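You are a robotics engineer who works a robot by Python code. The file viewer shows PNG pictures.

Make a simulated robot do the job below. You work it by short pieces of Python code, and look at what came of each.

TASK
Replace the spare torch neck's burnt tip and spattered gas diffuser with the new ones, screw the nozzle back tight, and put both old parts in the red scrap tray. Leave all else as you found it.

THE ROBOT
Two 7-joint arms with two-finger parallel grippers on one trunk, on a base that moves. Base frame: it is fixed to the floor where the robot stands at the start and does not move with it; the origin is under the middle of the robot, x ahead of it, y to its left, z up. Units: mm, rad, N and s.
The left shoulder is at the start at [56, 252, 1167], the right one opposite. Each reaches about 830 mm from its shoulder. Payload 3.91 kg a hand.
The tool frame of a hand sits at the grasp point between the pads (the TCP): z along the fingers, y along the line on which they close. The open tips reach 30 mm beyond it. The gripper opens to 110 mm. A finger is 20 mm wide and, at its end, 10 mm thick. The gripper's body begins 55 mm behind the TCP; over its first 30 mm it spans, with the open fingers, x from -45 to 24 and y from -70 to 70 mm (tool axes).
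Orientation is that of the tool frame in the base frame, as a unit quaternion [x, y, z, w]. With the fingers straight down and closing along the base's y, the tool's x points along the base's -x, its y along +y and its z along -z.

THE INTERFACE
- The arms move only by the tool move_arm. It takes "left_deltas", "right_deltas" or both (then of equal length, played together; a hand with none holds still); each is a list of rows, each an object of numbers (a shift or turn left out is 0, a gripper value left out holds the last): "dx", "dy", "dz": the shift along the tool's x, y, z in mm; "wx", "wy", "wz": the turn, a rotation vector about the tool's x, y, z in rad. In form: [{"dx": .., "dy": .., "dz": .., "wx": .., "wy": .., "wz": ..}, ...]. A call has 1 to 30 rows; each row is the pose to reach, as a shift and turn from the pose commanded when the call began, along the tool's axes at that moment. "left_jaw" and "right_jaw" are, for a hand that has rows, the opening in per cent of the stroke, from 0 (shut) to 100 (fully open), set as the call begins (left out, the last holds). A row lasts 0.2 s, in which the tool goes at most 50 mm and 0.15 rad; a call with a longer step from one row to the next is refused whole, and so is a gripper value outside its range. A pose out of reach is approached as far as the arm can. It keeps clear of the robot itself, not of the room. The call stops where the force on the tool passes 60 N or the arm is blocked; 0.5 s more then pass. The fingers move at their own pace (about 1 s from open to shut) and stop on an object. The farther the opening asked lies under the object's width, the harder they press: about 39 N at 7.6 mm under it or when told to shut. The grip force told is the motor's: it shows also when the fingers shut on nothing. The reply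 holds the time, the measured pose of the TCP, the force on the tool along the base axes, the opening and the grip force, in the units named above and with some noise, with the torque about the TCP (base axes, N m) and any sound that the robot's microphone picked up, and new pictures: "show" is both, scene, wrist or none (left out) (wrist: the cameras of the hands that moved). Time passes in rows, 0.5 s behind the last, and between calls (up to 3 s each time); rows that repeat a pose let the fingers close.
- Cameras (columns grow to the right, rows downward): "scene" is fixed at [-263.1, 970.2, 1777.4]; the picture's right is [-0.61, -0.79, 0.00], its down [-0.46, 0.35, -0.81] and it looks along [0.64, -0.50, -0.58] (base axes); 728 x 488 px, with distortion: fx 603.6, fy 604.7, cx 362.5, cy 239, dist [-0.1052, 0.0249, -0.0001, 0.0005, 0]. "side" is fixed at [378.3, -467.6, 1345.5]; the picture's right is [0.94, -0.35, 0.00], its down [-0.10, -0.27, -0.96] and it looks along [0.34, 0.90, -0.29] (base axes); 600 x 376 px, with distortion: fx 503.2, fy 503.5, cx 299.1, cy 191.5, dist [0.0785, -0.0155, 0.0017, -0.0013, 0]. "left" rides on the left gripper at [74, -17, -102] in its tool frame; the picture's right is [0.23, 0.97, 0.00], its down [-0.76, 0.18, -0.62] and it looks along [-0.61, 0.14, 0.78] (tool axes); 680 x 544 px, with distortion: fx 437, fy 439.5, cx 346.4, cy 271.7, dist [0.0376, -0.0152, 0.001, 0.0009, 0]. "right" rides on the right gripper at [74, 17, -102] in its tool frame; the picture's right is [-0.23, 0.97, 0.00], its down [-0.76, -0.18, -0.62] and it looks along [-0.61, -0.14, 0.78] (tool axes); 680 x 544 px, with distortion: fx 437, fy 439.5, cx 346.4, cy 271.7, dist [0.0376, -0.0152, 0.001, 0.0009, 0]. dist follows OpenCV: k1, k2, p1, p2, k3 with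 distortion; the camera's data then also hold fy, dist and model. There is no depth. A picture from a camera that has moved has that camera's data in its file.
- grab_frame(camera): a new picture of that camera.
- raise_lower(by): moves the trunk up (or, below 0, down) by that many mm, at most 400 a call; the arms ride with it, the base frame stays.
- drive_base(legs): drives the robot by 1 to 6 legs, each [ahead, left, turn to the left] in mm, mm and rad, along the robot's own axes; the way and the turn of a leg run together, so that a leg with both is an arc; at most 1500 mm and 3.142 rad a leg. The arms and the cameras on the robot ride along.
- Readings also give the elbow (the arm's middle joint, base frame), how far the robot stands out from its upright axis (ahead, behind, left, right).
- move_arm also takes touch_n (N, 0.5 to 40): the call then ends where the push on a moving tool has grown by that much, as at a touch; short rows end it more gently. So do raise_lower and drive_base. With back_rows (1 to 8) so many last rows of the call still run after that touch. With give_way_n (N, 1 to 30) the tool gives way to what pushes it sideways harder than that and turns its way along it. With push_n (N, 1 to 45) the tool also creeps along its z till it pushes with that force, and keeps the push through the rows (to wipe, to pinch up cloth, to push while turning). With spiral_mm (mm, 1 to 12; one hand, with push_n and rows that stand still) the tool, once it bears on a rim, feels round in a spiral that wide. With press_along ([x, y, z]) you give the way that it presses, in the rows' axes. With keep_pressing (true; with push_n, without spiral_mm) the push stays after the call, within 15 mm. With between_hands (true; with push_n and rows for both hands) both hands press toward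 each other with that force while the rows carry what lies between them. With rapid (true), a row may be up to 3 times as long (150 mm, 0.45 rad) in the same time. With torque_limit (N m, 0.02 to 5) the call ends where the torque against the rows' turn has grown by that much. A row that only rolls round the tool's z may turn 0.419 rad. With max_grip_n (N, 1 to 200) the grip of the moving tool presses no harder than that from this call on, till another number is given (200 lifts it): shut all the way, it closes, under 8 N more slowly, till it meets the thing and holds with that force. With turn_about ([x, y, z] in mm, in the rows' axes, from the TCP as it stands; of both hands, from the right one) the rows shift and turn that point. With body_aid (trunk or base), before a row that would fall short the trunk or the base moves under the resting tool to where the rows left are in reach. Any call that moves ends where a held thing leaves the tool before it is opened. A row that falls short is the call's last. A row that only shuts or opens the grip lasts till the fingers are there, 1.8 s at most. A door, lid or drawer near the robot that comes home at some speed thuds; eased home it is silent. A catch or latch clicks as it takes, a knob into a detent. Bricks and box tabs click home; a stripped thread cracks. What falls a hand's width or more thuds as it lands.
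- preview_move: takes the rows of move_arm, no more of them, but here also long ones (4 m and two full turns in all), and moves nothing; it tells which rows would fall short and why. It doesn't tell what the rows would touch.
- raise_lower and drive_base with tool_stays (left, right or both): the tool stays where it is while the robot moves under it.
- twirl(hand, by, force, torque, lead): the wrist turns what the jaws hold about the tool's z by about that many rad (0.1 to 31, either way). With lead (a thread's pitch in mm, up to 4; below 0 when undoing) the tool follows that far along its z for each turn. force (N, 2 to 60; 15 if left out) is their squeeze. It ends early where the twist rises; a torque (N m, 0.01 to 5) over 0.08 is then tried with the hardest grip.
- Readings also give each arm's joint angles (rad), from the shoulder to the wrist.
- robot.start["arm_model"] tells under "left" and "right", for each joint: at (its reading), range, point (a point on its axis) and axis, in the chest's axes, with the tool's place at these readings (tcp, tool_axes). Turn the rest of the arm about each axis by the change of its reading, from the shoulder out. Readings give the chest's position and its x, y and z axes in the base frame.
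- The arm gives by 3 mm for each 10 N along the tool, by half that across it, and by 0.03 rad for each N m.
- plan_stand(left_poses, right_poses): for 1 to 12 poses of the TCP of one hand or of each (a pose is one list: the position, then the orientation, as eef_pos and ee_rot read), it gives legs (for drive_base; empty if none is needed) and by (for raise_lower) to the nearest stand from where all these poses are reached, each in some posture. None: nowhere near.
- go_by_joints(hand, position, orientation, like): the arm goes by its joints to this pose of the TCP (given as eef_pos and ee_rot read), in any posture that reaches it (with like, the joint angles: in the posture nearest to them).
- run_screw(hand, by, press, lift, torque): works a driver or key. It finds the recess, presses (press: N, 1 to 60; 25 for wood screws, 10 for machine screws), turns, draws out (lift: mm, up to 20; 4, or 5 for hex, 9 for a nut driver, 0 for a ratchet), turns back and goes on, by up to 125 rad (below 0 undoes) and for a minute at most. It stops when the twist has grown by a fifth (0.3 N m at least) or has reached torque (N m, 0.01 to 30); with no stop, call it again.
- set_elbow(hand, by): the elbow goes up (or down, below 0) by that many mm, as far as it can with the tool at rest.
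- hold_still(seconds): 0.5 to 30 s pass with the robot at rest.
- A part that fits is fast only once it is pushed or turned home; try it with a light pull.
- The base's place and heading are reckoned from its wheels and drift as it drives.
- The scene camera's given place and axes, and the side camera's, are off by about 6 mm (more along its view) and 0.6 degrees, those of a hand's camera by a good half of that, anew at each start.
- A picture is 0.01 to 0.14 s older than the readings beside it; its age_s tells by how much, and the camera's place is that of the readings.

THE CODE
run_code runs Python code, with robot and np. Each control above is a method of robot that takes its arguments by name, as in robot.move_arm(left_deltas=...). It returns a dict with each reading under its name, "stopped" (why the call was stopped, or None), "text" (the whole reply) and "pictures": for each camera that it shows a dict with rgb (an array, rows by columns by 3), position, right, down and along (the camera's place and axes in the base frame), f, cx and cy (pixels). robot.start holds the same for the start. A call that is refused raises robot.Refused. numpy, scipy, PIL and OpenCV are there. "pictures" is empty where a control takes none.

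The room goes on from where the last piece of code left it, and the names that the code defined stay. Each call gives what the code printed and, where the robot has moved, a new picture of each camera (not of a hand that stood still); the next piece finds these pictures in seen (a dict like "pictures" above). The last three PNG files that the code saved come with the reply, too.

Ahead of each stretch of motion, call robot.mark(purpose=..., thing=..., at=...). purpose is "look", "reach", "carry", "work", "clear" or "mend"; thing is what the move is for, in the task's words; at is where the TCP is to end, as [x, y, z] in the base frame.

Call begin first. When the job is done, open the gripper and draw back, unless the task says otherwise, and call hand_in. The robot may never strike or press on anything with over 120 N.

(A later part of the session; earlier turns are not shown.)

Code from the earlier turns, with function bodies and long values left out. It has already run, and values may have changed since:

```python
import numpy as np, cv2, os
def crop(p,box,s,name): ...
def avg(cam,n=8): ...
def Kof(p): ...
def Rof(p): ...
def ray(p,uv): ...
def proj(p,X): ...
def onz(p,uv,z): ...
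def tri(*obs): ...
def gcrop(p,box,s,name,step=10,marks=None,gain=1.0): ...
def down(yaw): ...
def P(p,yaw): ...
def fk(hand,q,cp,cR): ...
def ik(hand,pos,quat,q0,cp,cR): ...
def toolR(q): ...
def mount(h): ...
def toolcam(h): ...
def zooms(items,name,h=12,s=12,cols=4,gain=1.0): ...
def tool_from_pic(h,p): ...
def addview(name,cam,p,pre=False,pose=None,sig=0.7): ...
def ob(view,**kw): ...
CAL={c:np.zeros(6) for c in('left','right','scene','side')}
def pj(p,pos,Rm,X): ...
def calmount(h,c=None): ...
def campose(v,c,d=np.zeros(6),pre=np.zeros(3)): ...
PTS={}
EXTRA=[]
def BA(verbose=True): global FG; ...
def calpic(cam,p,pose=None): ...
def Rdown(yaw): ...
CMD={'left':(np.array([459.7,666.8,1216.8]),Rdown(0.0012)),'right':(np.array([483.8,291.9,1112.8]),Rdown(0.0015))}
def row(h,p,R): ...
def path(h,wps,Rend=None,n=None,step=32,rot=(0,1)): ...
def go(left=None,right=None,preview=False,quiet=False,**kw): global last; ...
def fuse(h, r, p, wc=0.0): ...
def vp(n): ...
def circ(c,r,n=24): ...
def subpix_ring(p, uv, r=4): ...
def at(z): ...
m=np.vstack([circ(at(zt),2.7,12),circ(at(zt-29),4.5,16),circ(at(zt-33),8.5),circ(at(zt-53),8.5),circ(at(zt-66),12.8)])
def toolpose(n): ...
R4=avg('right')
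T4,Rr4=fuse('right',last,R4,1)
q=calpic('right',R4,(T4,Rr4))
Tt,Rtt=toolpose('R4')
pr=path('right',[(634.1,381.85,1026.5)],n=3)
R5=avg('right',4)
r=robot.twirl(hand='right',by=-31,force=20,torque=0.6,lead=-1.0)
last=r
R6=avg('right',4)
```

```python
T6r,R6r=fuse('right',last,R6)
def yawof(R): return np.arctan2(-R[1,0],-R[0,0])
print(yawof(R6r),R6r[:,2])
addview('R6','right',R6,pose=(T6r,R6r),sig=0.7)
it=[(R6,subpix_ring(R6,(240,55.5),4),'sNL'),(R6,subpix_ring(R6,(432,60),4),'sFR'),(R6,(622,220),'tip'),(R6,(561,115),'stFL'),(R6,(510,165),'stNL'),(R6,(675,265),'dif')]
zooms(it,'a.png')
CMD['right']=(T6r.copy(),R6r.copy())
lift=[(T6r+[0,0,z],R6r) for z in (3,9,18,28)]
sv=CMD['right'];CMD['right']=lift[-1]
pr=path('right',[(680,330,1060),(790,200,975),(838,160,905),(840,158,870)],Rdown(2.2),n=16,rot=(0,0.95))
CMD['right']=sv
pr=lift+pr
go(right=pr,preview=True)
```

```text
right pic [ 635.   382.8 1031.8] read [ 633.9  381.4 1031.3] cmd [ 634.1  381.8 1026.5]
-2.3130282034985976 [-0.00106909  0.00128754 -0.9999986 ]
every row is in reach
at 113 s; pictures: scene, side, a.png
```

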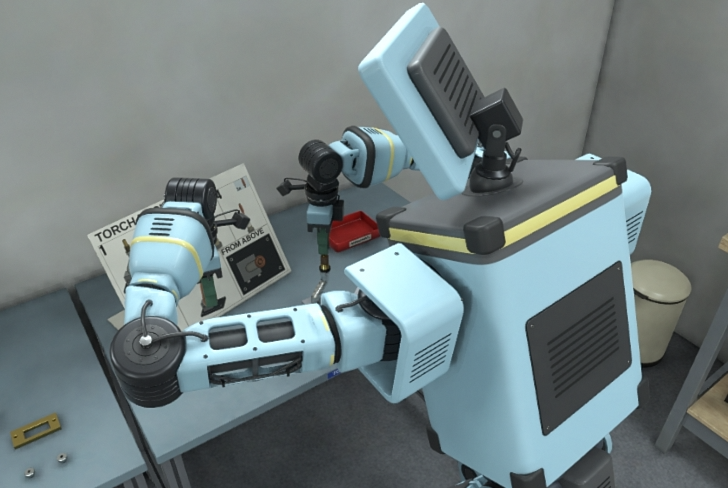

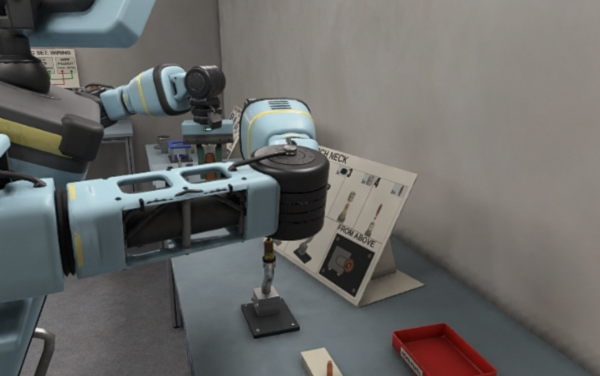

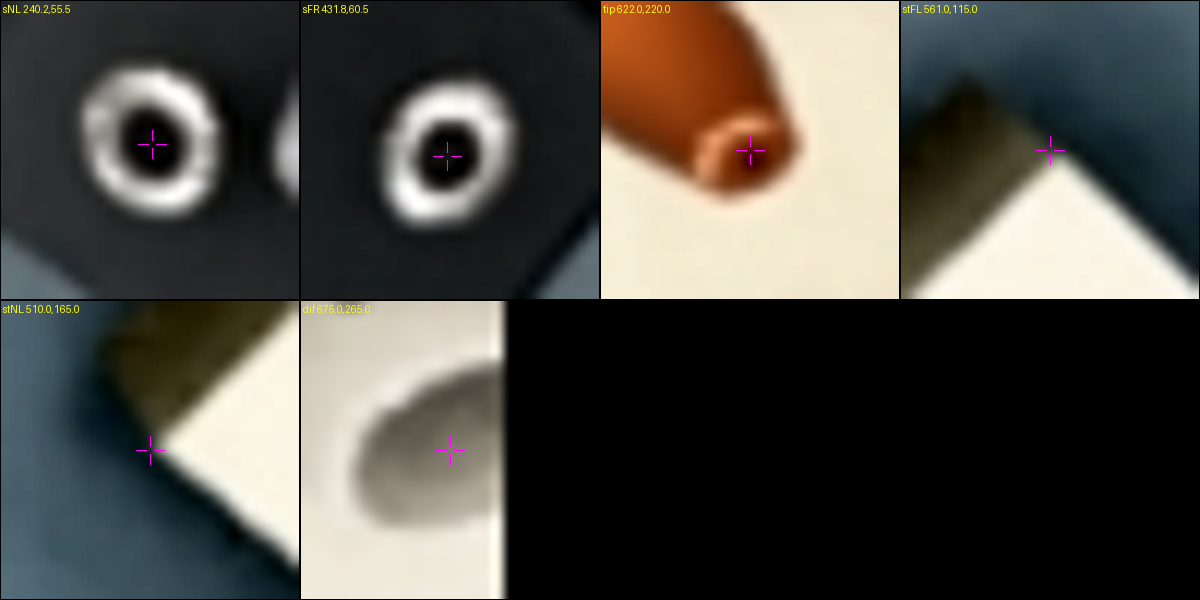

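```python
ob('R6',sNL=(240.2,55.5),sFR=(431.8,60.5),tip=(622,220.2),stFL=(561.6,115.5),stNL=(510.3,164.7))
robot.mark(purpose='carry',thing='burnt tip',at=[634.4,382,1062])
lift=[(T6r+[0,0,z],R6r) for z in (3,9,19,30)]
go(right=lift,quiet=True)
print({k:last[k] for k in last if k.startswith('right_') and 'joint' not in k},last['stopped'])
R7=avg('right');sd7=avg('side');sc7=avg('scene')
gcrop(R7,(290,70,420,270),5,'a.png',step=10,gain=1.5)
gcrop(sc7,(300,215,350,285),12,'b.png',step=10,gain=1.5)
```

```text
right meas-cmd [ 0.4 -0.6  0.7] [-0.0003  0.0016  0.0012]
{'right_eef_pos': [634.8, 381.5, 1062.3], 'right_ee_rot': [0.915, 0.403, -0.001, -0.001], 'right_contact_force': [-0.3, -0.1, -0.3], 'right_torque': [0.02, 0.02, -0.01], 'right_gripper_width': 8.9, 'right_finger_force': 24.0, 'right_elbow': [570.7, 87.9, 1189.3]} None
at 115 s; pictures: scene, right, side, a.png, b.png
```

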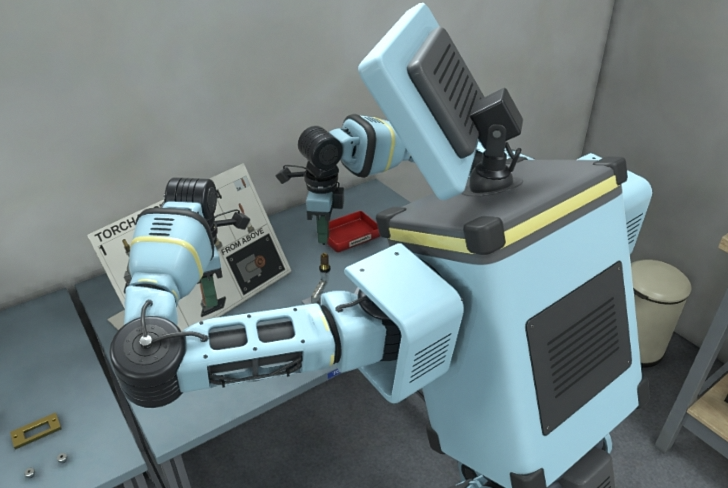

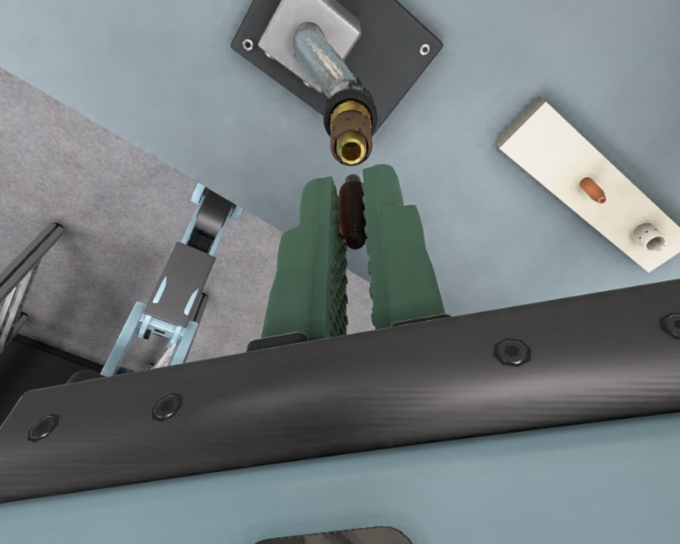

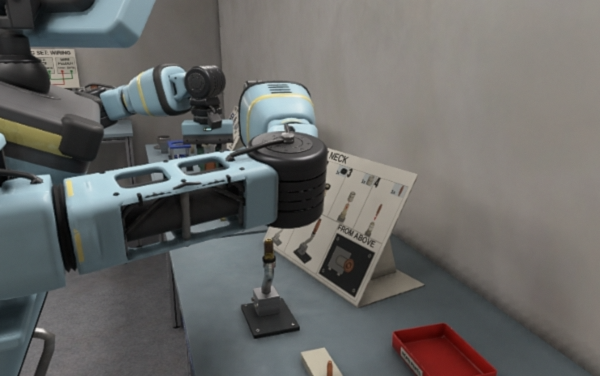

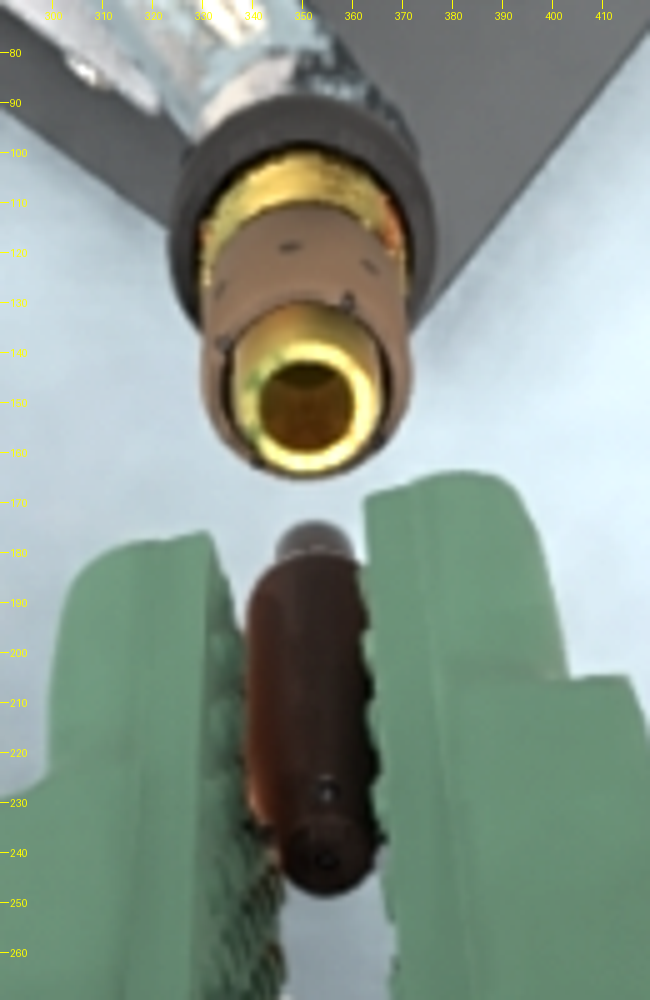

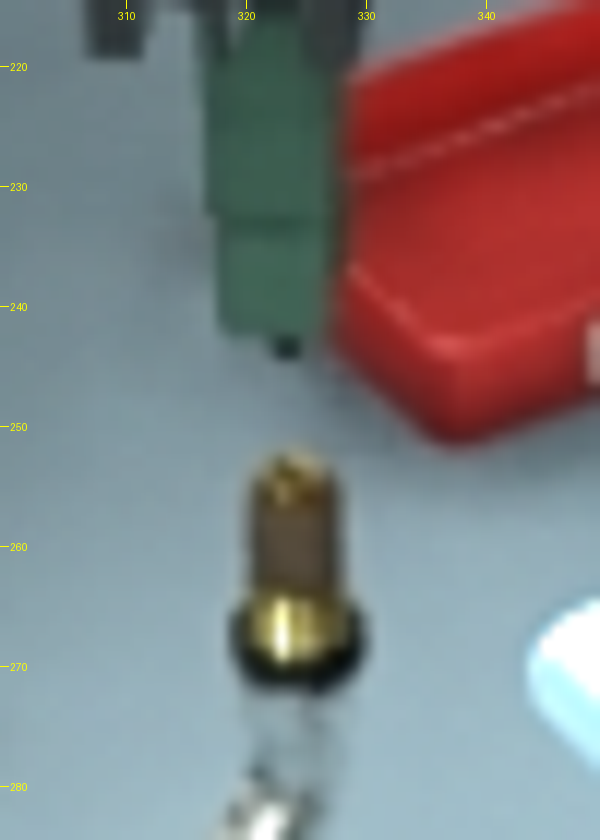

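```python
T7r,R7r=fuse('right',last,R7,1)
addview('R7','right',R7,pose=(T7r,R7r),sig=0.7)
robot.mark(purpose='carry',thing='burnt tip',at=[845,178,873])
pr=path('right',[(690,325,1055),(795,220,980),(843,181,910),(845,178,873)],Rdown(2.2),n=15,rot=(0,0.95))
go(right=pr,quiet=True)
print({k:last[k] for k in last if k.startswith('right_')},last['stopped'])
R8=avg('right',4)
it=[(R7,subpix_ring(R7,(247,45),4),'sNL'),(R7,subpix_ring(R7,(424,49),4),'sFR'),(R7,(602,199),'tip'),(R7,(546,102),'stFL'),(R7,(499,147),'stNL'),(R7,(656,243),'dif'),(R7,(648,272),'stNR'),(R7,(350.7,150.5),'bore')]
zooms(it,'a.png',h=14,s=10)
```

```text
right pic [ 633.5  381.3 1061.2] read [ 634.8  381.5 1062.3] cmd [ 634.4  382.1 1061.6]
Traceback (most recent call last):
  File "code31", line 6, in <module>
    go(right=pr,quiet=True)
    ~~^^^^^^^^^^^^^^^^^^^^^
  File "code10", line 28, in go
    r=robot.move_arm(**a,**kw);last=r
Refused: row 6 steps farther than a row can; nothing moved
at 115 s; pictures: scene, side
```

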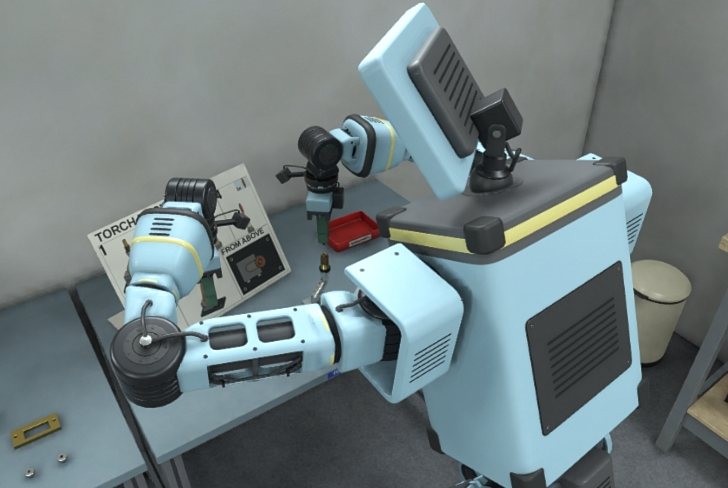

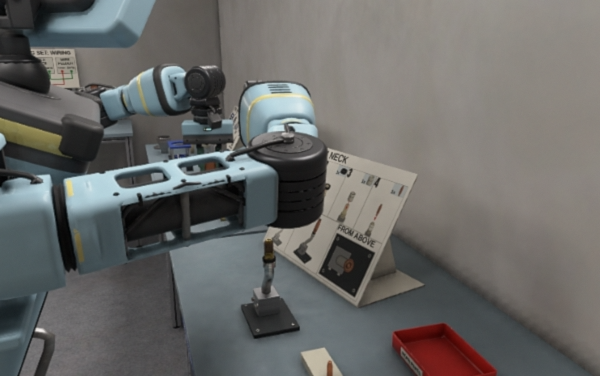

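```python
pr=path('right',[(690,325,1055),(795,220,980),(840,175,910),(842,172,873)],Rdown(2.2),n=18,rot=(0,0.97))
pv=go(right=pr,preview=True)
if 'every row' in pv['text']:
    robot.mark(purpose='carry',thing='burnt tip',at=[842,172,873])
    go(right=pr,quiet=True)
    print({k:last[k] for k in last if k.startswith('right_')},last['stopped'])
    R8=avg('right',4)
it=[(R7,subpix_ring(R7,(247,45),4),'sNL'),(R7,subpix_ring(R7,(424,49),4),'sFR'),(R7,(602,199),'tip'),(R7,(546,102),'stFL'),(R7,(499,147),'stNL'),(R7,(656,243),'dif'),(R7,(648,272),'stNR'),(R7,(350.7,150.5),'bore')]
zooms(it,'a.png',h=14,s=10)
```

```text
every row is in reach
right meas-cmd [-1.4 -0.6  0.7] [-0.0045  0.      0.0063]
{'right_eef_pos': [840.6, 171.4, 873.7], 'right_ee_rot': [0.893, -0.451, 0.001, 0.002], 'right_contact_force': [0.9, 0.2, -0.3], 'right_torque': [0.0, -0.06, -0.01], 'right_gripper_width': 8.9, 'right_finger_force': 23.7, 'right_joint angles': [1.747, 0.075, -1.45, 0.628, 1.354, -1.454, -1.651], 'right_elbow': [567.5, 38.9, 1108.4]} None
at 119 s; pictures: scene, right, side, a.png
```

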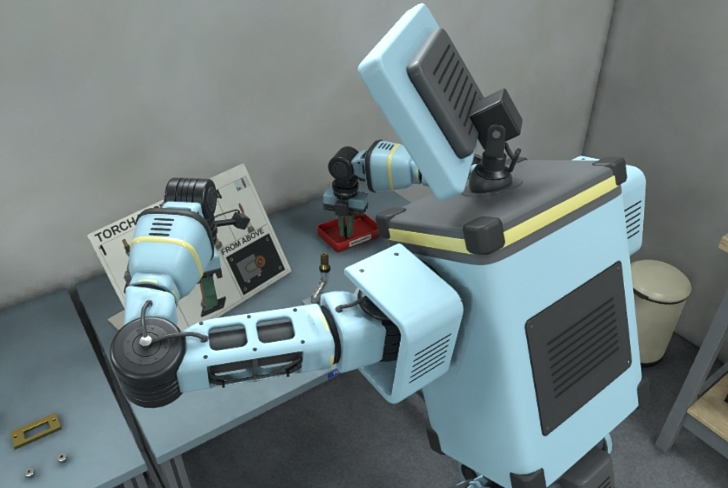

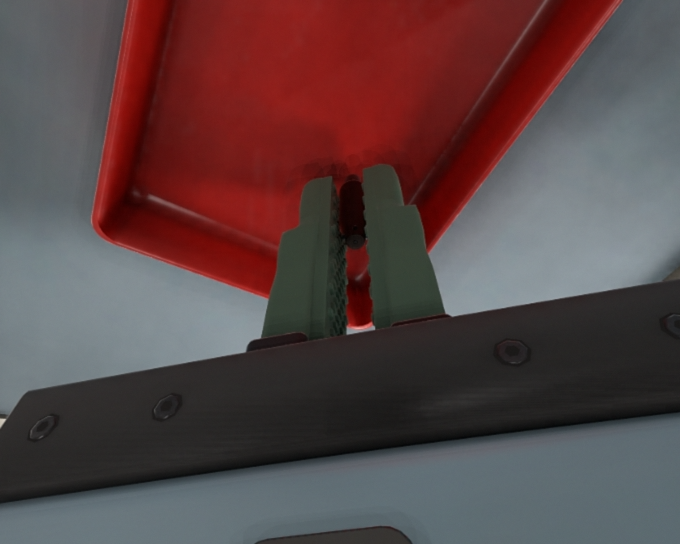

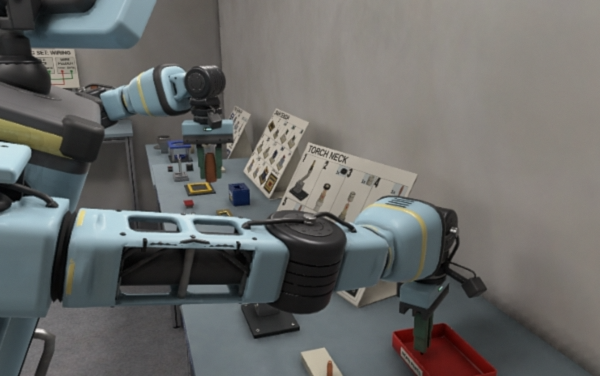

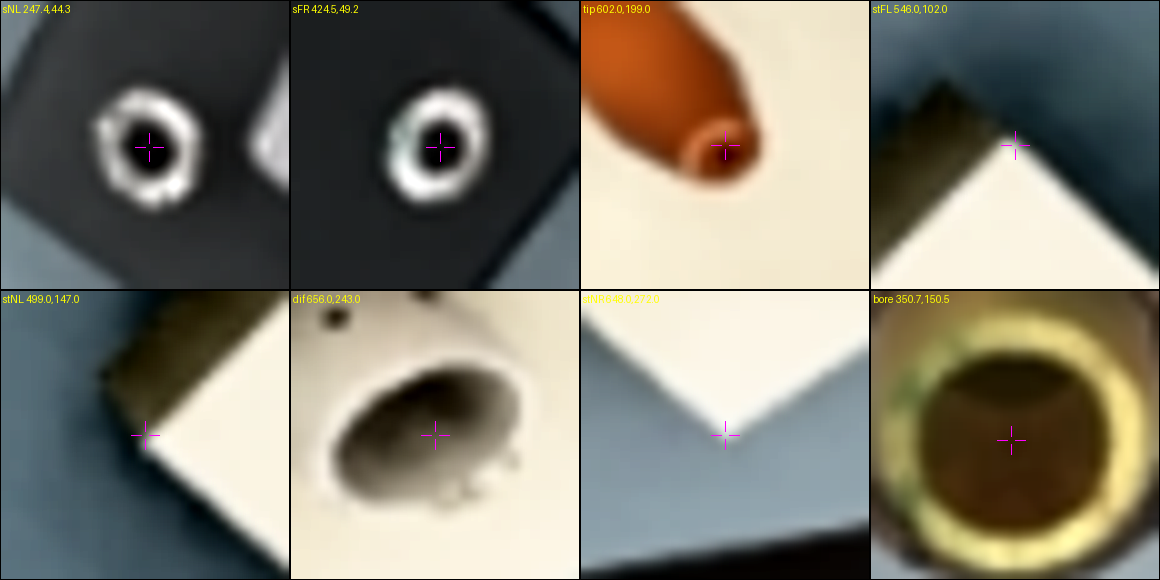

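```python
ob('R7',sNL=(247.4,44.3),sFR=(424.5,49.2),tip=(601.9,199.6),stFL=(545.3,101.5),stNL=(498.7,147.6),dif=(655.2,242.9),stNR=(647.9,272.6),bore=(351,150.5))
ob('R2',dif=(298.8,139.2))
PTS['bore']=at(992.5);PTS['dif']=onz(vp('R2'),(298.8,139.2),853)
EXTRA.append(lambda X:(X['otip']-X['bore'])[:2]/0.1)
BA()
T8,R8r=fuse('right',last,R8,1);q8=calpic('right',R8,(T8,R8r))
print([onz(q8,uv,849).round() for uv in [(622,3),(430,252),(92,222),(128,2),(360,328)]], 'floor', [onz(q8,uv,823).round() for uv in [(133,192),(545,20),(420,195)]])
```

```text
chi2 53.4 dof 161 fg [ 9.67 55.48 29.94] pre [2.827 2.972 0.   ]
left [-0.91  1.37  2.34] [0.05 0.47 0.02] +- [0.4 0.2 0.8]
right [-2.2  -3.33 -0.86] [-0.45  0.21  0.23] +- [0.4 0.2 0.8]
scene [ 0.48 -2.44  2.09] [-0.48 -0.24  0.1 ] +- [3.6 3.6 3.7]
side [0.5  1.22 0.01] [0.54 0.05 0.03] +- [3.3 2.9 3.7]
bore [634.2 382.  991.7] [0.4 0.2 1.4]
cardBL [734.5 778.5 823.9] [1.4 0.9 1.7]
cardBR [815.9 366.5 823.9] [1.  0.5 1.6]
cardTR [ 962.   394.5 1083.8] [2.3 1.6 2. ]
dif [663.6  83.7 852.1] [0.5 0.6 1.2]
noz [ 634.2  382.  1022.9] [0.4 0.2 0.9]
otip [ 634.2  382.  1022.2] [0.4 0.2 0.9]
sFL [671.6 440.4 830.6] [0.4 0.4 1.1]
sFR [667.5 340.6 830.6] [0.3 0.3 1. ]
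sNL [601.6 443.2 830.6] [0.3 0.3 1. ]
sNR [597.8 343.3 830.6] [0.3 0.3 1. ]
stFL [690.8 244.7 832.9] [0.3 0.4 1. ]
stFR [682.2  34.8 832.8] [0.7 0.7 1.1]
stNL [646.7 246.6 832.8] [0.3 0.3 1. ]
stNR [638.   36.7 832.8] [0.5 0.7 1.1]
tip [665.6 165.6 862.4] [0.4 0.4 1. ]
trFL [918.8 216.7 848. ] [2.5 2.3 2.6]
trNL [813.  220.5 849.9] [2.1 2.2 2.4]
[]
right pic [840.8 171.  873.5] read [840.6 171.4 873.7] cmd [842. 172. 873.]
[array([802.,  93., 849.]), array([808., 178., 849.]), array([920., 211., 849.]), array([915., 141., 849.]), array([816., 222., 849.])] floor [array([916., 212., 823.]), array([806., 103., 823.]), array([813., 170., 823.])]
at 119 s; pictures: none, as the robot has not moved
```

```python
robot.mark(purpose='clear',thing='burnt tip',at=[842,172,885])
c=CMD['right']
go(right=[c,(c[0]+[0,0,4],c[1]),(c[0]+[0,0,14],c[1])],right_jaw=21,quiet=True)
print(last['right_gripper_width'],last['stopped'])
R9=avg('right',3)
robot.mark(purpose='reach',thing='spattered gas diffuser',at=[634.2,382,1040])
pr=path('right',[(838,176,925),(770,245,1020),(670,350,1056),(634.2,382,1042)],Rdown(0.3),n=19,rot=(0.03,0.97))
go(right=pr,right_jaw=28,quiet=True)
print({k:last[k] for k in last if k.startswith('right_')},last['stopped'])
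R10=avg('right');T10,R10r=fuse('right',last,R10,1)
gcrop(R9,(200,60,520,330),3,'a.png',step=20,gain=1.5)
gcrop(R10,(0,220,220,380),5,'c.png',step=20,gain=1.3)
ax=PTS['otip'].copy()
m=np.vstack([circ(at(992),4,16),circ(at(989),8.5),circ(at(969),8.5),circ(at(956),12.8)])
gcrop(R10,(290,80,420,240),6,'b.png',step=10,gain=1.3,marks=proj(calpic('right',R10,(T10,R10r)),m))
```

```text
right meas-cmd [ 0.1 -0.8  0. ] [-0.0027 -0.0009 -0.0054]
23.0 None
right meas-cmd [-1.   1.5  0.4] [-0.0031 -0.0065 -0.0009]
{'right_eef_pos': [633.2, 383.5, 1042.4], 'right_ee_rot': [-0.149, 0.989, -0.002, 0.003], 'right_contact_force': [-0.2, 0.3, 0.4], 'right_torque': [0.03, -0.02, 0.03], 'right_gripper_width': 30.6, 'right_finger_force': 0.1, 'right_joint angles': [1.946, -0.068, -1.375, 1.398, 1.513, -1.763, 1.161], 'right_elbow': [571.6, 82.5, 1176.6]} None
right pic [ 634.1  382.6 1042. ] read [ 633.2  383.5 1042.4] cmd [ 634.2  382.  1042. ]
at 124 s; pictures: scene, right, side, a.png, c.png, b.png
```

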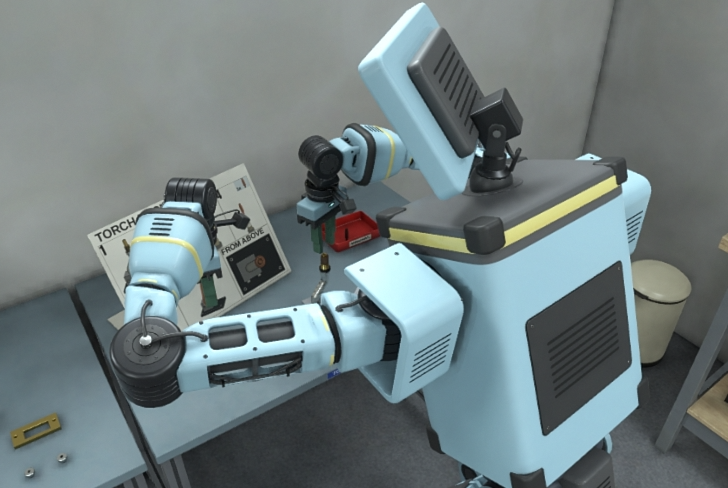

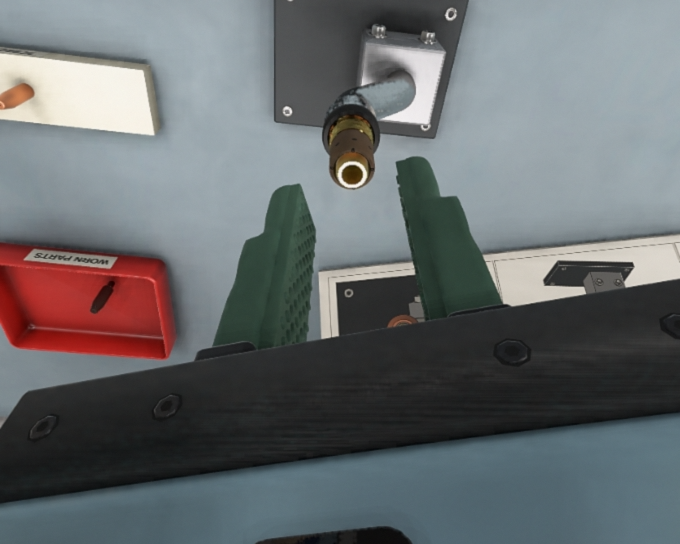

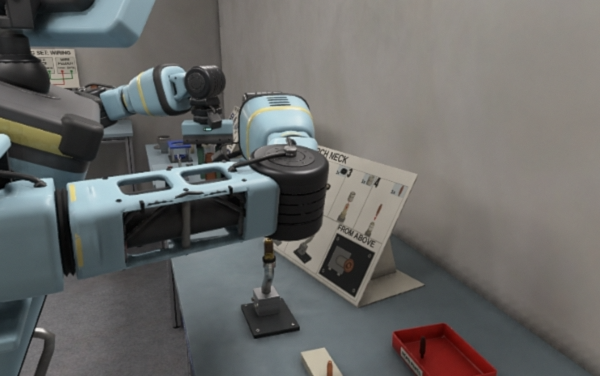

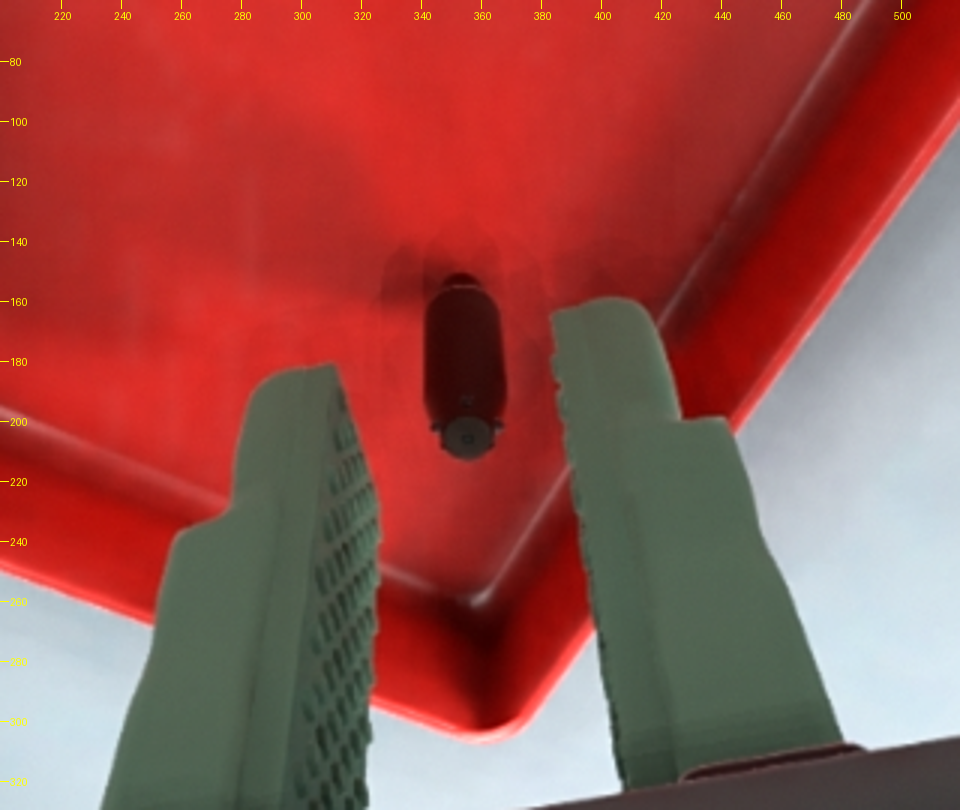

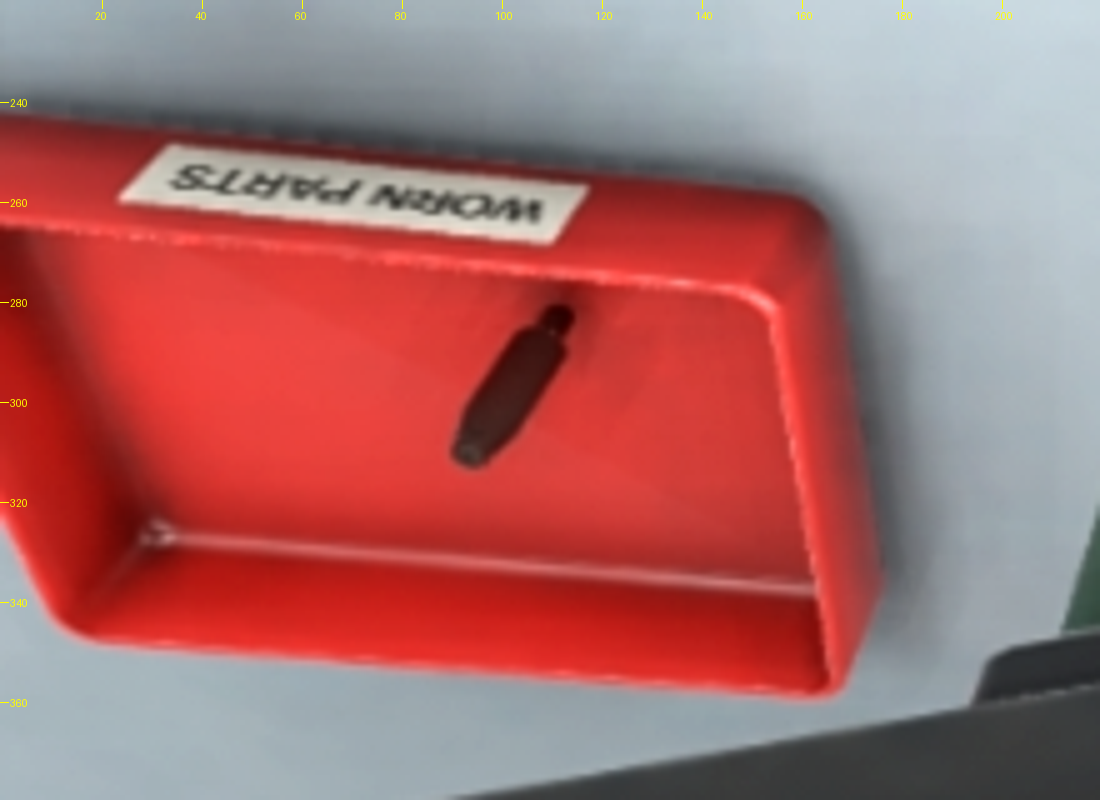

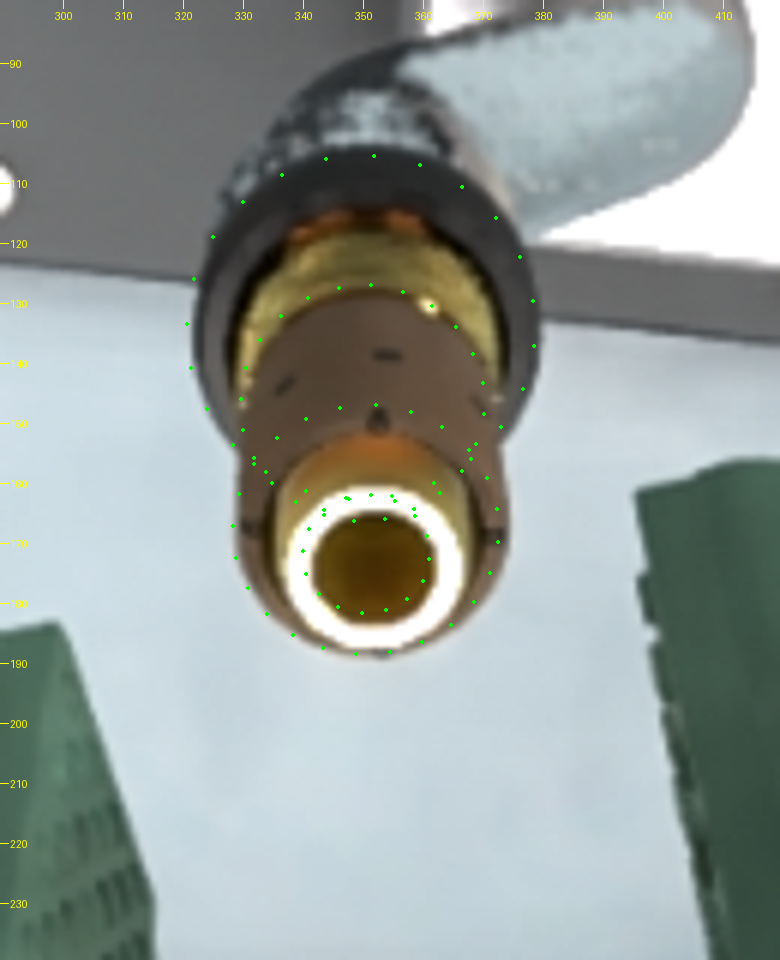

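```python
addview('R10','right',R10,pose=(T10,R10r),sig=0.6)
ob('R10',sFR=subpix_ring(R10,(287,111),3.5),sNL=subpix_ring(R10,(450,14),4),bore=(351.8,174.1,.4))
BA(False)
Tt,Rtt=toolpose('R10');print('tool',Tt,Rtt[:,2],'bore',PTS['bore'],'in tool',Rtt.T@(PTS['bore']-Tt))
off=Tt-CMD['right'][0];print('off',off)
tg=np.array([PTS['bore'][0],PTS['bore'][1],1003])-off*[0.8,0.8,0]
robot.mark(purpose='reach',thing='spattered gas diffuser',at=tg.round(1).tolist())
go(right=path('right',[tg],n=4),quiet=True)
print({k:last[k] for k in last if k.startswith('right_')},last['stopped'])
R11=avg('right');T11,R11r=fuse('right',last,R11,1)
gcrop(R11,(280,120,430,290),6,'b.png',step=10,gain=1.3,marks=proj(calpic('right',R11,(T11,R11r)),m))
```

```text
tool [ 632.90450322  382.24484325 1041.93269407] [ 0.00435301 -0.00260448 -0.99998713] bore [634.22225429 382.07245297 991.4898062 ] in tool [-1.03729809 -0.36283293 50.44842404]
off [-1.29549678  0.24484325 -0.06730593]
right meas-cmd [0.  0.1 1.2] [-0.002  -0.0003  0.003 ]
{'right_eef_pos': [635.3, 382.0, 1004.2], 'right_ee_rot': [-0.151, 0.989, -0.001, 0.0], 'right_contact_force': [-1.2, 0.3, 0.5], 'right_torque': [-0.02, -0.03, -0.01], 'right_gripper_width': 30.6, 'right_finger_force': 0.1, 'right_joint angles': [1.881, -0.061, -1.417, 1.403, 1.459, -1.712, 1.15], 'right_elbow': [570.5, 82.2, 1154.1]} None
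right pic [ 636.7  382.6 1003. ] read [ 635.3  382.  1004.2] cmd [ 635.3  381.9 1003. ]
at 125 s; pictures: scene, right, side, b.png
```

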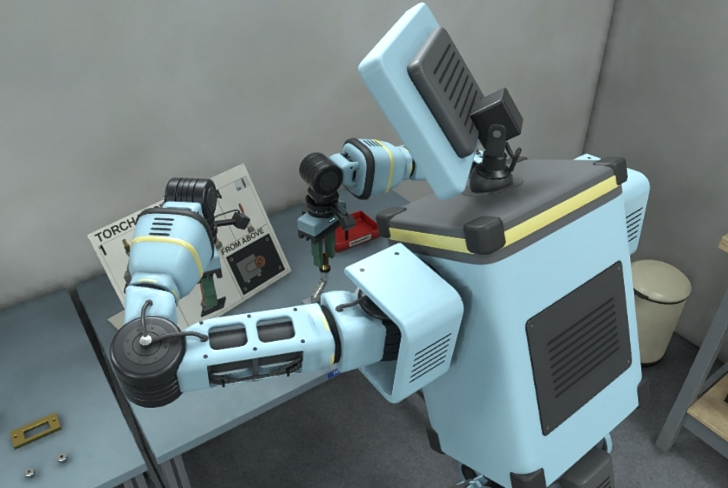

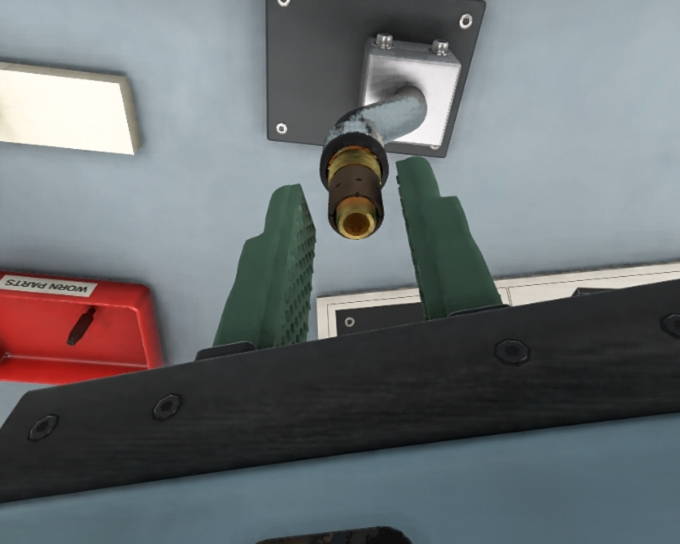

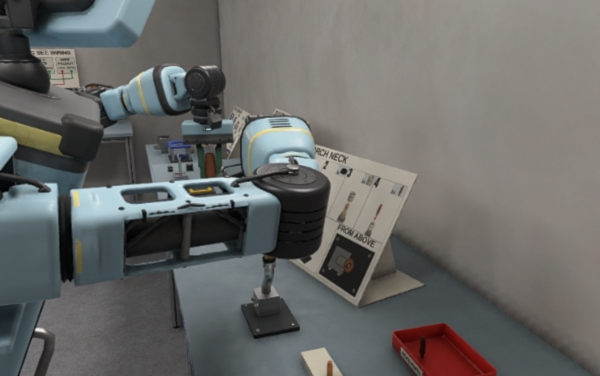

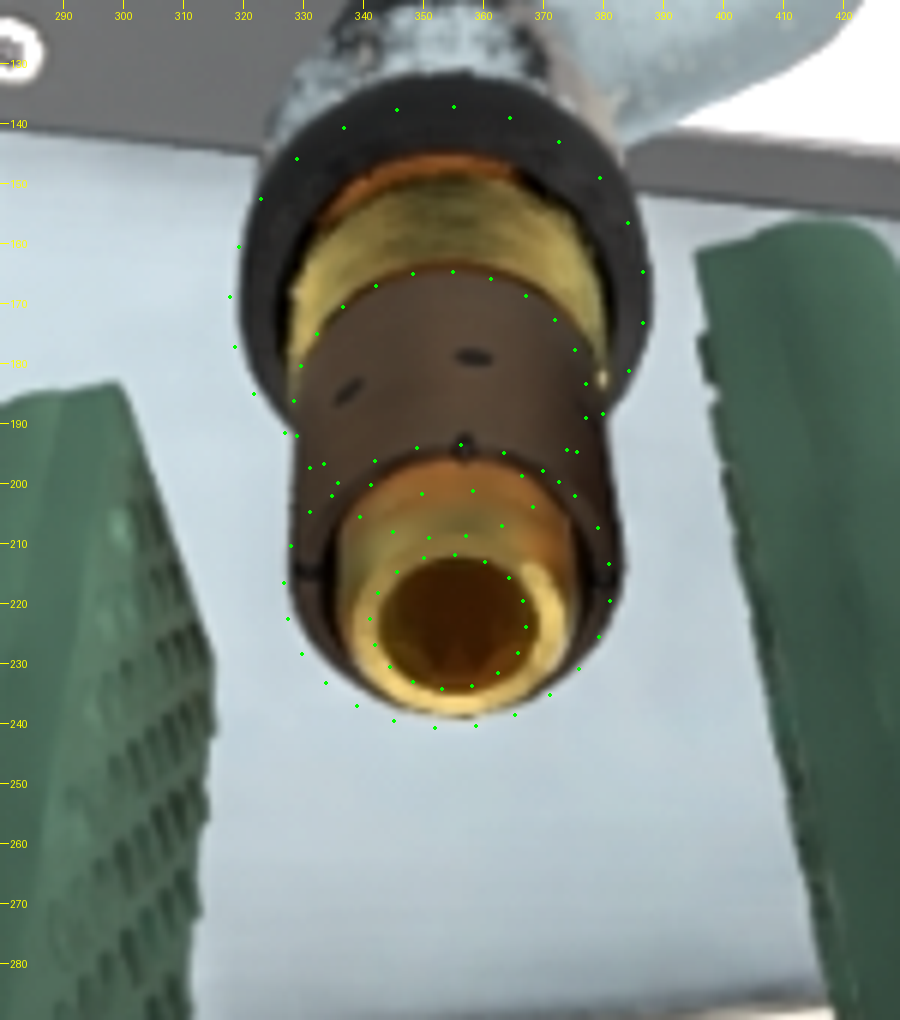

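```python
addview('R11','right',R11,pose=(T11,R11r),sig=0.6)
ob('R11',sFR=subpix_ring(R11,(281.5,128),3.8),sNL=subpix_ring(R11,(465.5,21),4.5),bore=(356,223.3,.4))
BA(False)
Tt,Rtt=toolpose('R11');print('tool',Tt,Rtt[:,2],'bore',PTS['bore'],'in tool',Rtt.T@(PTS['bore']-Tt))
d=(PTS['bore']-Tt)*[1,1,0];tg=CMD['right'][0]+d
pr=path('right',[tg],n=3)
go(right=pr+[pr[-1]]*2,right_jaw=0,max_grip_n=20,quiet=True)
print({k:last[k] for k in last if k.startswith('right_') and 'joint' not in k},last['stopped'])
R12=avg('right',4);DIF_CMD=CMD['right']
robot.mark(purpose='work',thing='spattered gas diffuser',at=(tg+[0,0,8]).round(1).tolist())
c=CMD['right']
go(right=[(c[0]+[0,0,z],c[1]) for z in (2,5,8)],touch_n=8)
R13=avg('right',4)
gcrop(R12,(280,120,430,290),5,'a.png',step=10,gain=1.3)
gcrop(R13,(280,120,430,290),5,'b.png',step=10,gain=1.3)
```

```text
tool [ 635.78652004  381.74075543 1003.19735257] [ 0.00111896 -0.00149214 -0.99999826] bore [634.2514821  382.12564741 991.71597527] in tool [ 1.35822784  0.84426508 11.47906537]
right meas-cmd [ 1.3 -0.3  0.5] [-0.0014 -0.0043  0.001 ]
{'right_eef_pos': [635.0, 382.0, 1003.5], 'right_ee_rot': [-0.15, 0.989, -0.001, 0.002], 'right_contact_force': [1.0, 0.2, 0.6], 'right_mean force': [1.63, -0.72, 0.06], 'right_torque': [0.01, -0.02, 0.0], 'right_gripper_width': 16.7, 'right_finger_force': 18.3, 'right_elbow': [568.5, 83.1, 1154.5]} None
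clock: 128.1
left_eef_pos: [586.0, 673.0, 1076.0]
left_ee_rot: [-0.621, 0.784, 0.001, 0.001]
left_contact_force: [0.4, -0.5, -0.9]
left_torque: [0.03, 0.01, -0.01]
left_gripper_width: 25.4
left_finger_force: 31.0
left_joint angles: [2.073, 1.33, -1.407, 2.053, 1.719, -1.798, 2.08]
left_elbow: [347.3, 851.8, 1192.4]
right_eef_pos: [634.7, 382.2, 1011.2]
right_ee_rot: [-0.151, 0.989, -0.001, 0.002]
right_contact_force: [3.2, -1.4, -0.9]
right_torque: [0.01, -0.05, 0.01]
right_gripper_width: 16.7
right_finger_force: 17.6
right_joint angles: [1.892, -0.065, -1.407, 1.405, 1.466, -1.726, 1.155]
right_elbow: [568.5, 84.3, 1154.5]
right joints allow a turn about the tool's z of: [1.92, -4.014]
trunk travel left (down, up): [-436.0, 78.0]
robot x, y, heading: [187.0, 285.8, 0.001]
stands out: [495.0, 280.0, 638.0, 310.0]
chest position: [222.0, 284.5, 1182.7]
chest axes: [[0.9229, 0.0014, -0.3849], [-0.0015, 1.0, 0.0], [0.3849, 0.0006, 0.9229]]
right meas-cmd [ 1.  -0.1  0.2] [-0.0014 -0.0043  0.003 ]
at 128 s; pictures: scene, right, side, a.png, b.png
```

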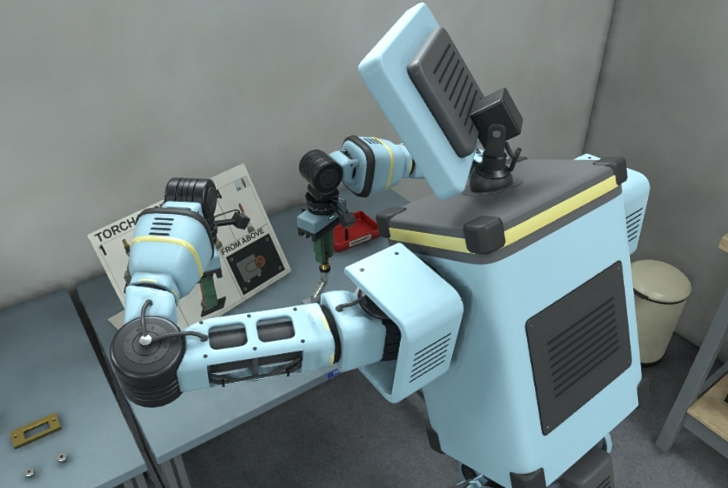

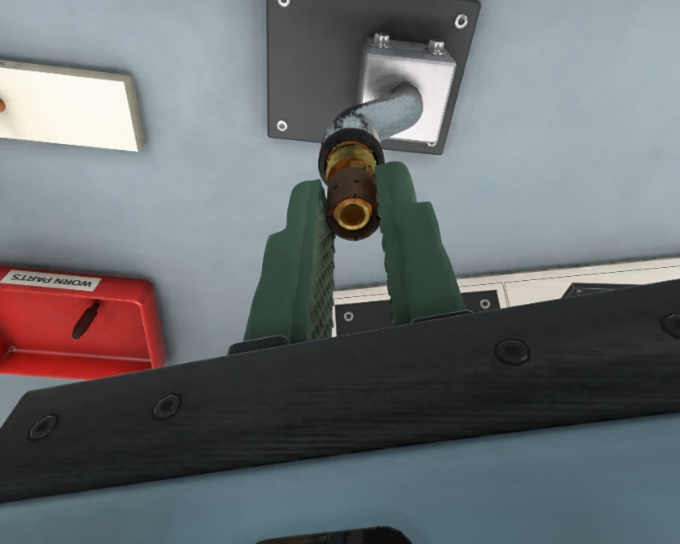

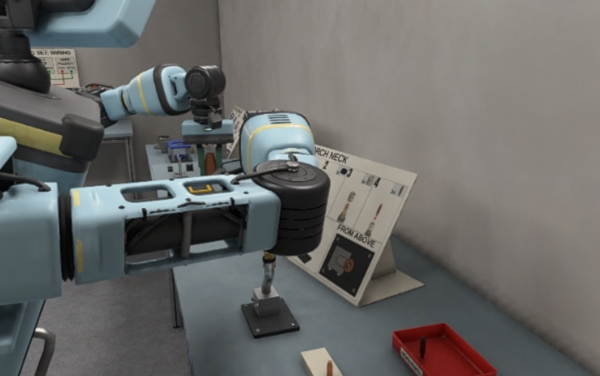

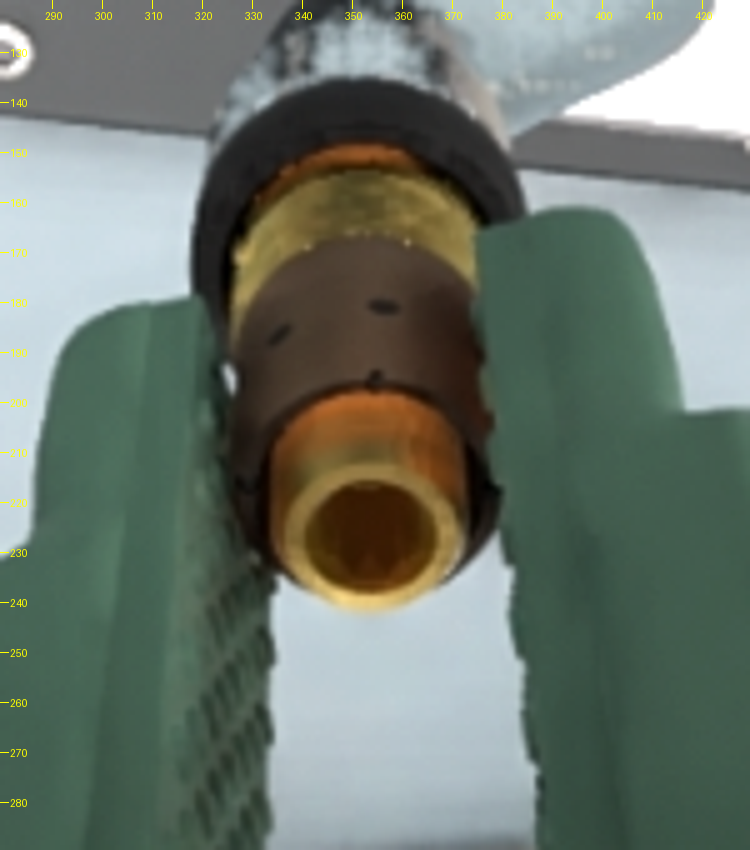

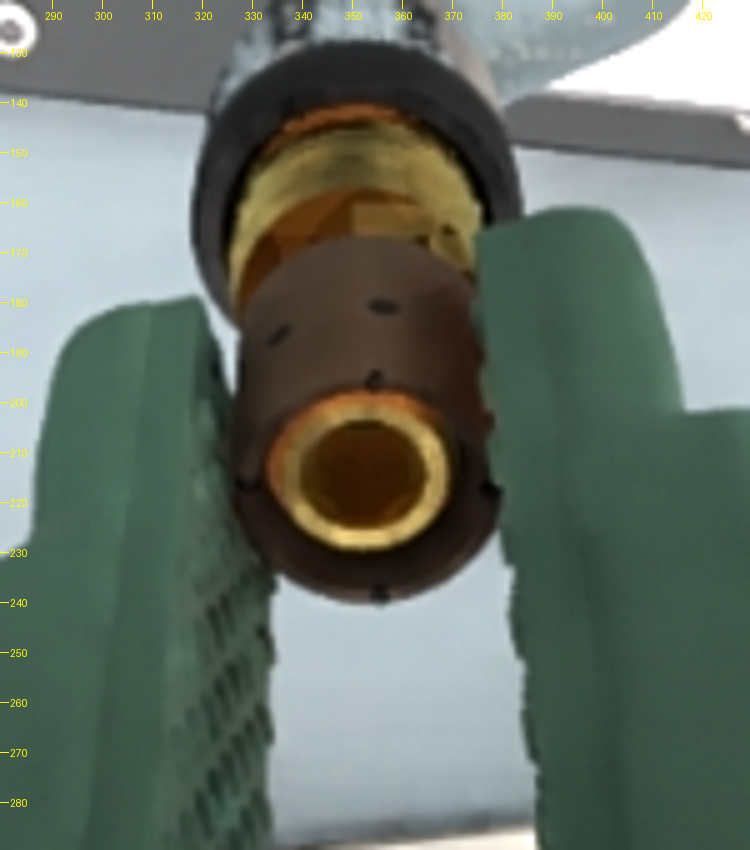

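```python
c=CMD['right'];b=c[0]+[0.5,-0.2,0]
lift=[(b+[0,0,z],c[1]) for z in (5,13,23,34)]
CMD['right']=lift[-1]
pr=path('right',[(680,335,1045),(795,190,965),(850,127,903),(852,124,864)],Rdown(0.2),n=13)
CMD['right']=c
pv=go(right=lift+pr,preview=True)
if 'every row' in pv['text']:
    robot.mark(purpose='carry',thing='spattered gas diffuser',at=[852,124,864])
    go(right=lift+pr,quiet=True)
    print({k:last[k] for k in last if k.startswith('right_')},last['stopped'])
```

```text
every row is in reach
right meas-cmd [ 1.7  0.1 -1.8] [-0.002  -0.0002 -0.0017]
{'right_eef_pos': [853.7, 124.1, 862.2], 'right_ee_rot': [-0.099, 0.995, -0.001, 0.0], 'right_contact_force': [-0.5, -0.5, 0.2], 'right_torque': [0.0, -0.02, -0.01], 'right_gripper_width': 16.7, 'right_finger_force': 18.2, 'right_joint angles': [1.726, 0.113, -1.433, 0.543, 1.354, -1.426, 0.234], 'right_elbow': [564.2, 25.2, 1104.7]} None
at 132 s; pictures: scene, right, side
```

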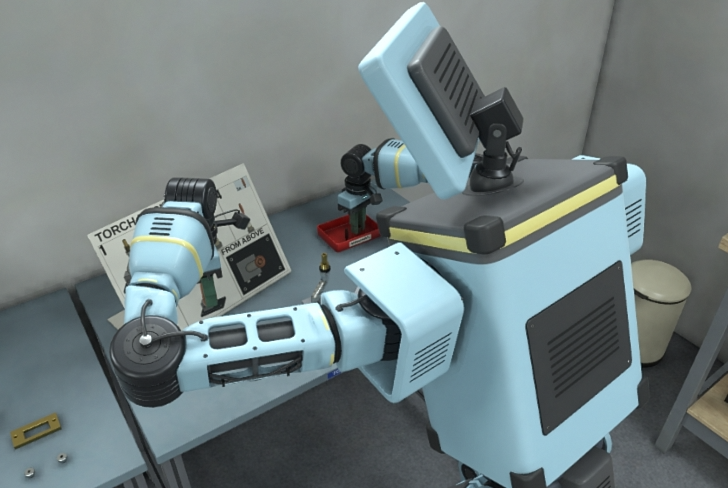

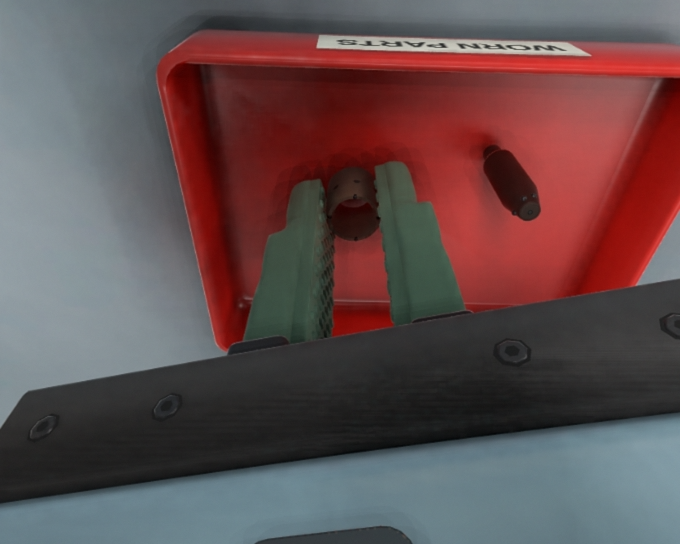

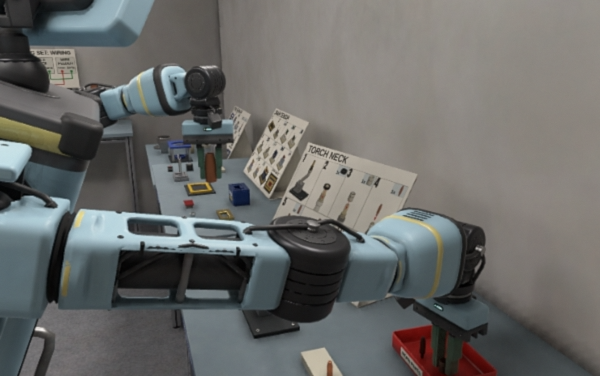

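```python
robot.mark(purpose='clear',thing='spattered gas diffuser',at=[852,124,878])
c=CMD['right']
go(right=[c,(c[0]+[0,0,4],c[1]),(c[0]+[0,0,14],c[1])],right_jaw=28,quiet=True)
R14=avg('right',2)
robot.mark(purpose='reach',thing='new gas diffuser',at=[663.6,83.7,897])
pr=path('right',[(846,123,910),(770,106,930),(685,88,918),(663.8,83.7,897)],Rdown(0.3),n=9)
go(right=pr,quiet=True)
print({k:last[k] for k in last if k.startswith('right_')},last['stopped'])
R15=avg('right');T15,R15r=fuse('right',last,R15,1)
gcrop(R14,(150,20,600,340),2,'a.png',step=20,gain=1.5)
dn=PTS['dif']
mm=np.vstack([circ(dn,8.5),circ(dn,7),circ(dn-[0,0,20],8.5)])
gcrop(R15,(290,110,420,240),7,'b.png',step=10,marks=proj(calpic('right',R15,(T15,R15r)),mm))
```

```text
right meas-cmd [ 0.5  1.  -0.1] [-0.002  -0.0002 -0.0017]
right meas-cmd [ 0.9 -1.4 -0.2] [ 0.002   0.0003 -0.0049]
{'right_eef_pos': [664.7, 82.3, 896.8], 'right_ee_rot': [-0.147, 0.989, 0.001, 0.0], 'right_contact_force': [-0.1, -0.9, 0.8], 'right_torque': [0.0, 0.01, 0.03], 'right_gripper_width': 31.1, 'right_finger_force': 0.1, 'right_joint angles': [1.674, 0.757, -1.463, 1.841, 1.344, -1.534, 0.78], 'right_elbow': [491.7, -170.8, 1103.9]} None
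right pic [664.4  82.9 897.7] read [664.7  82.3 896.8] cmd [663.8  83.7 897. ]
at 135 s; pictures: scene, right, side, a.png, b.png
```

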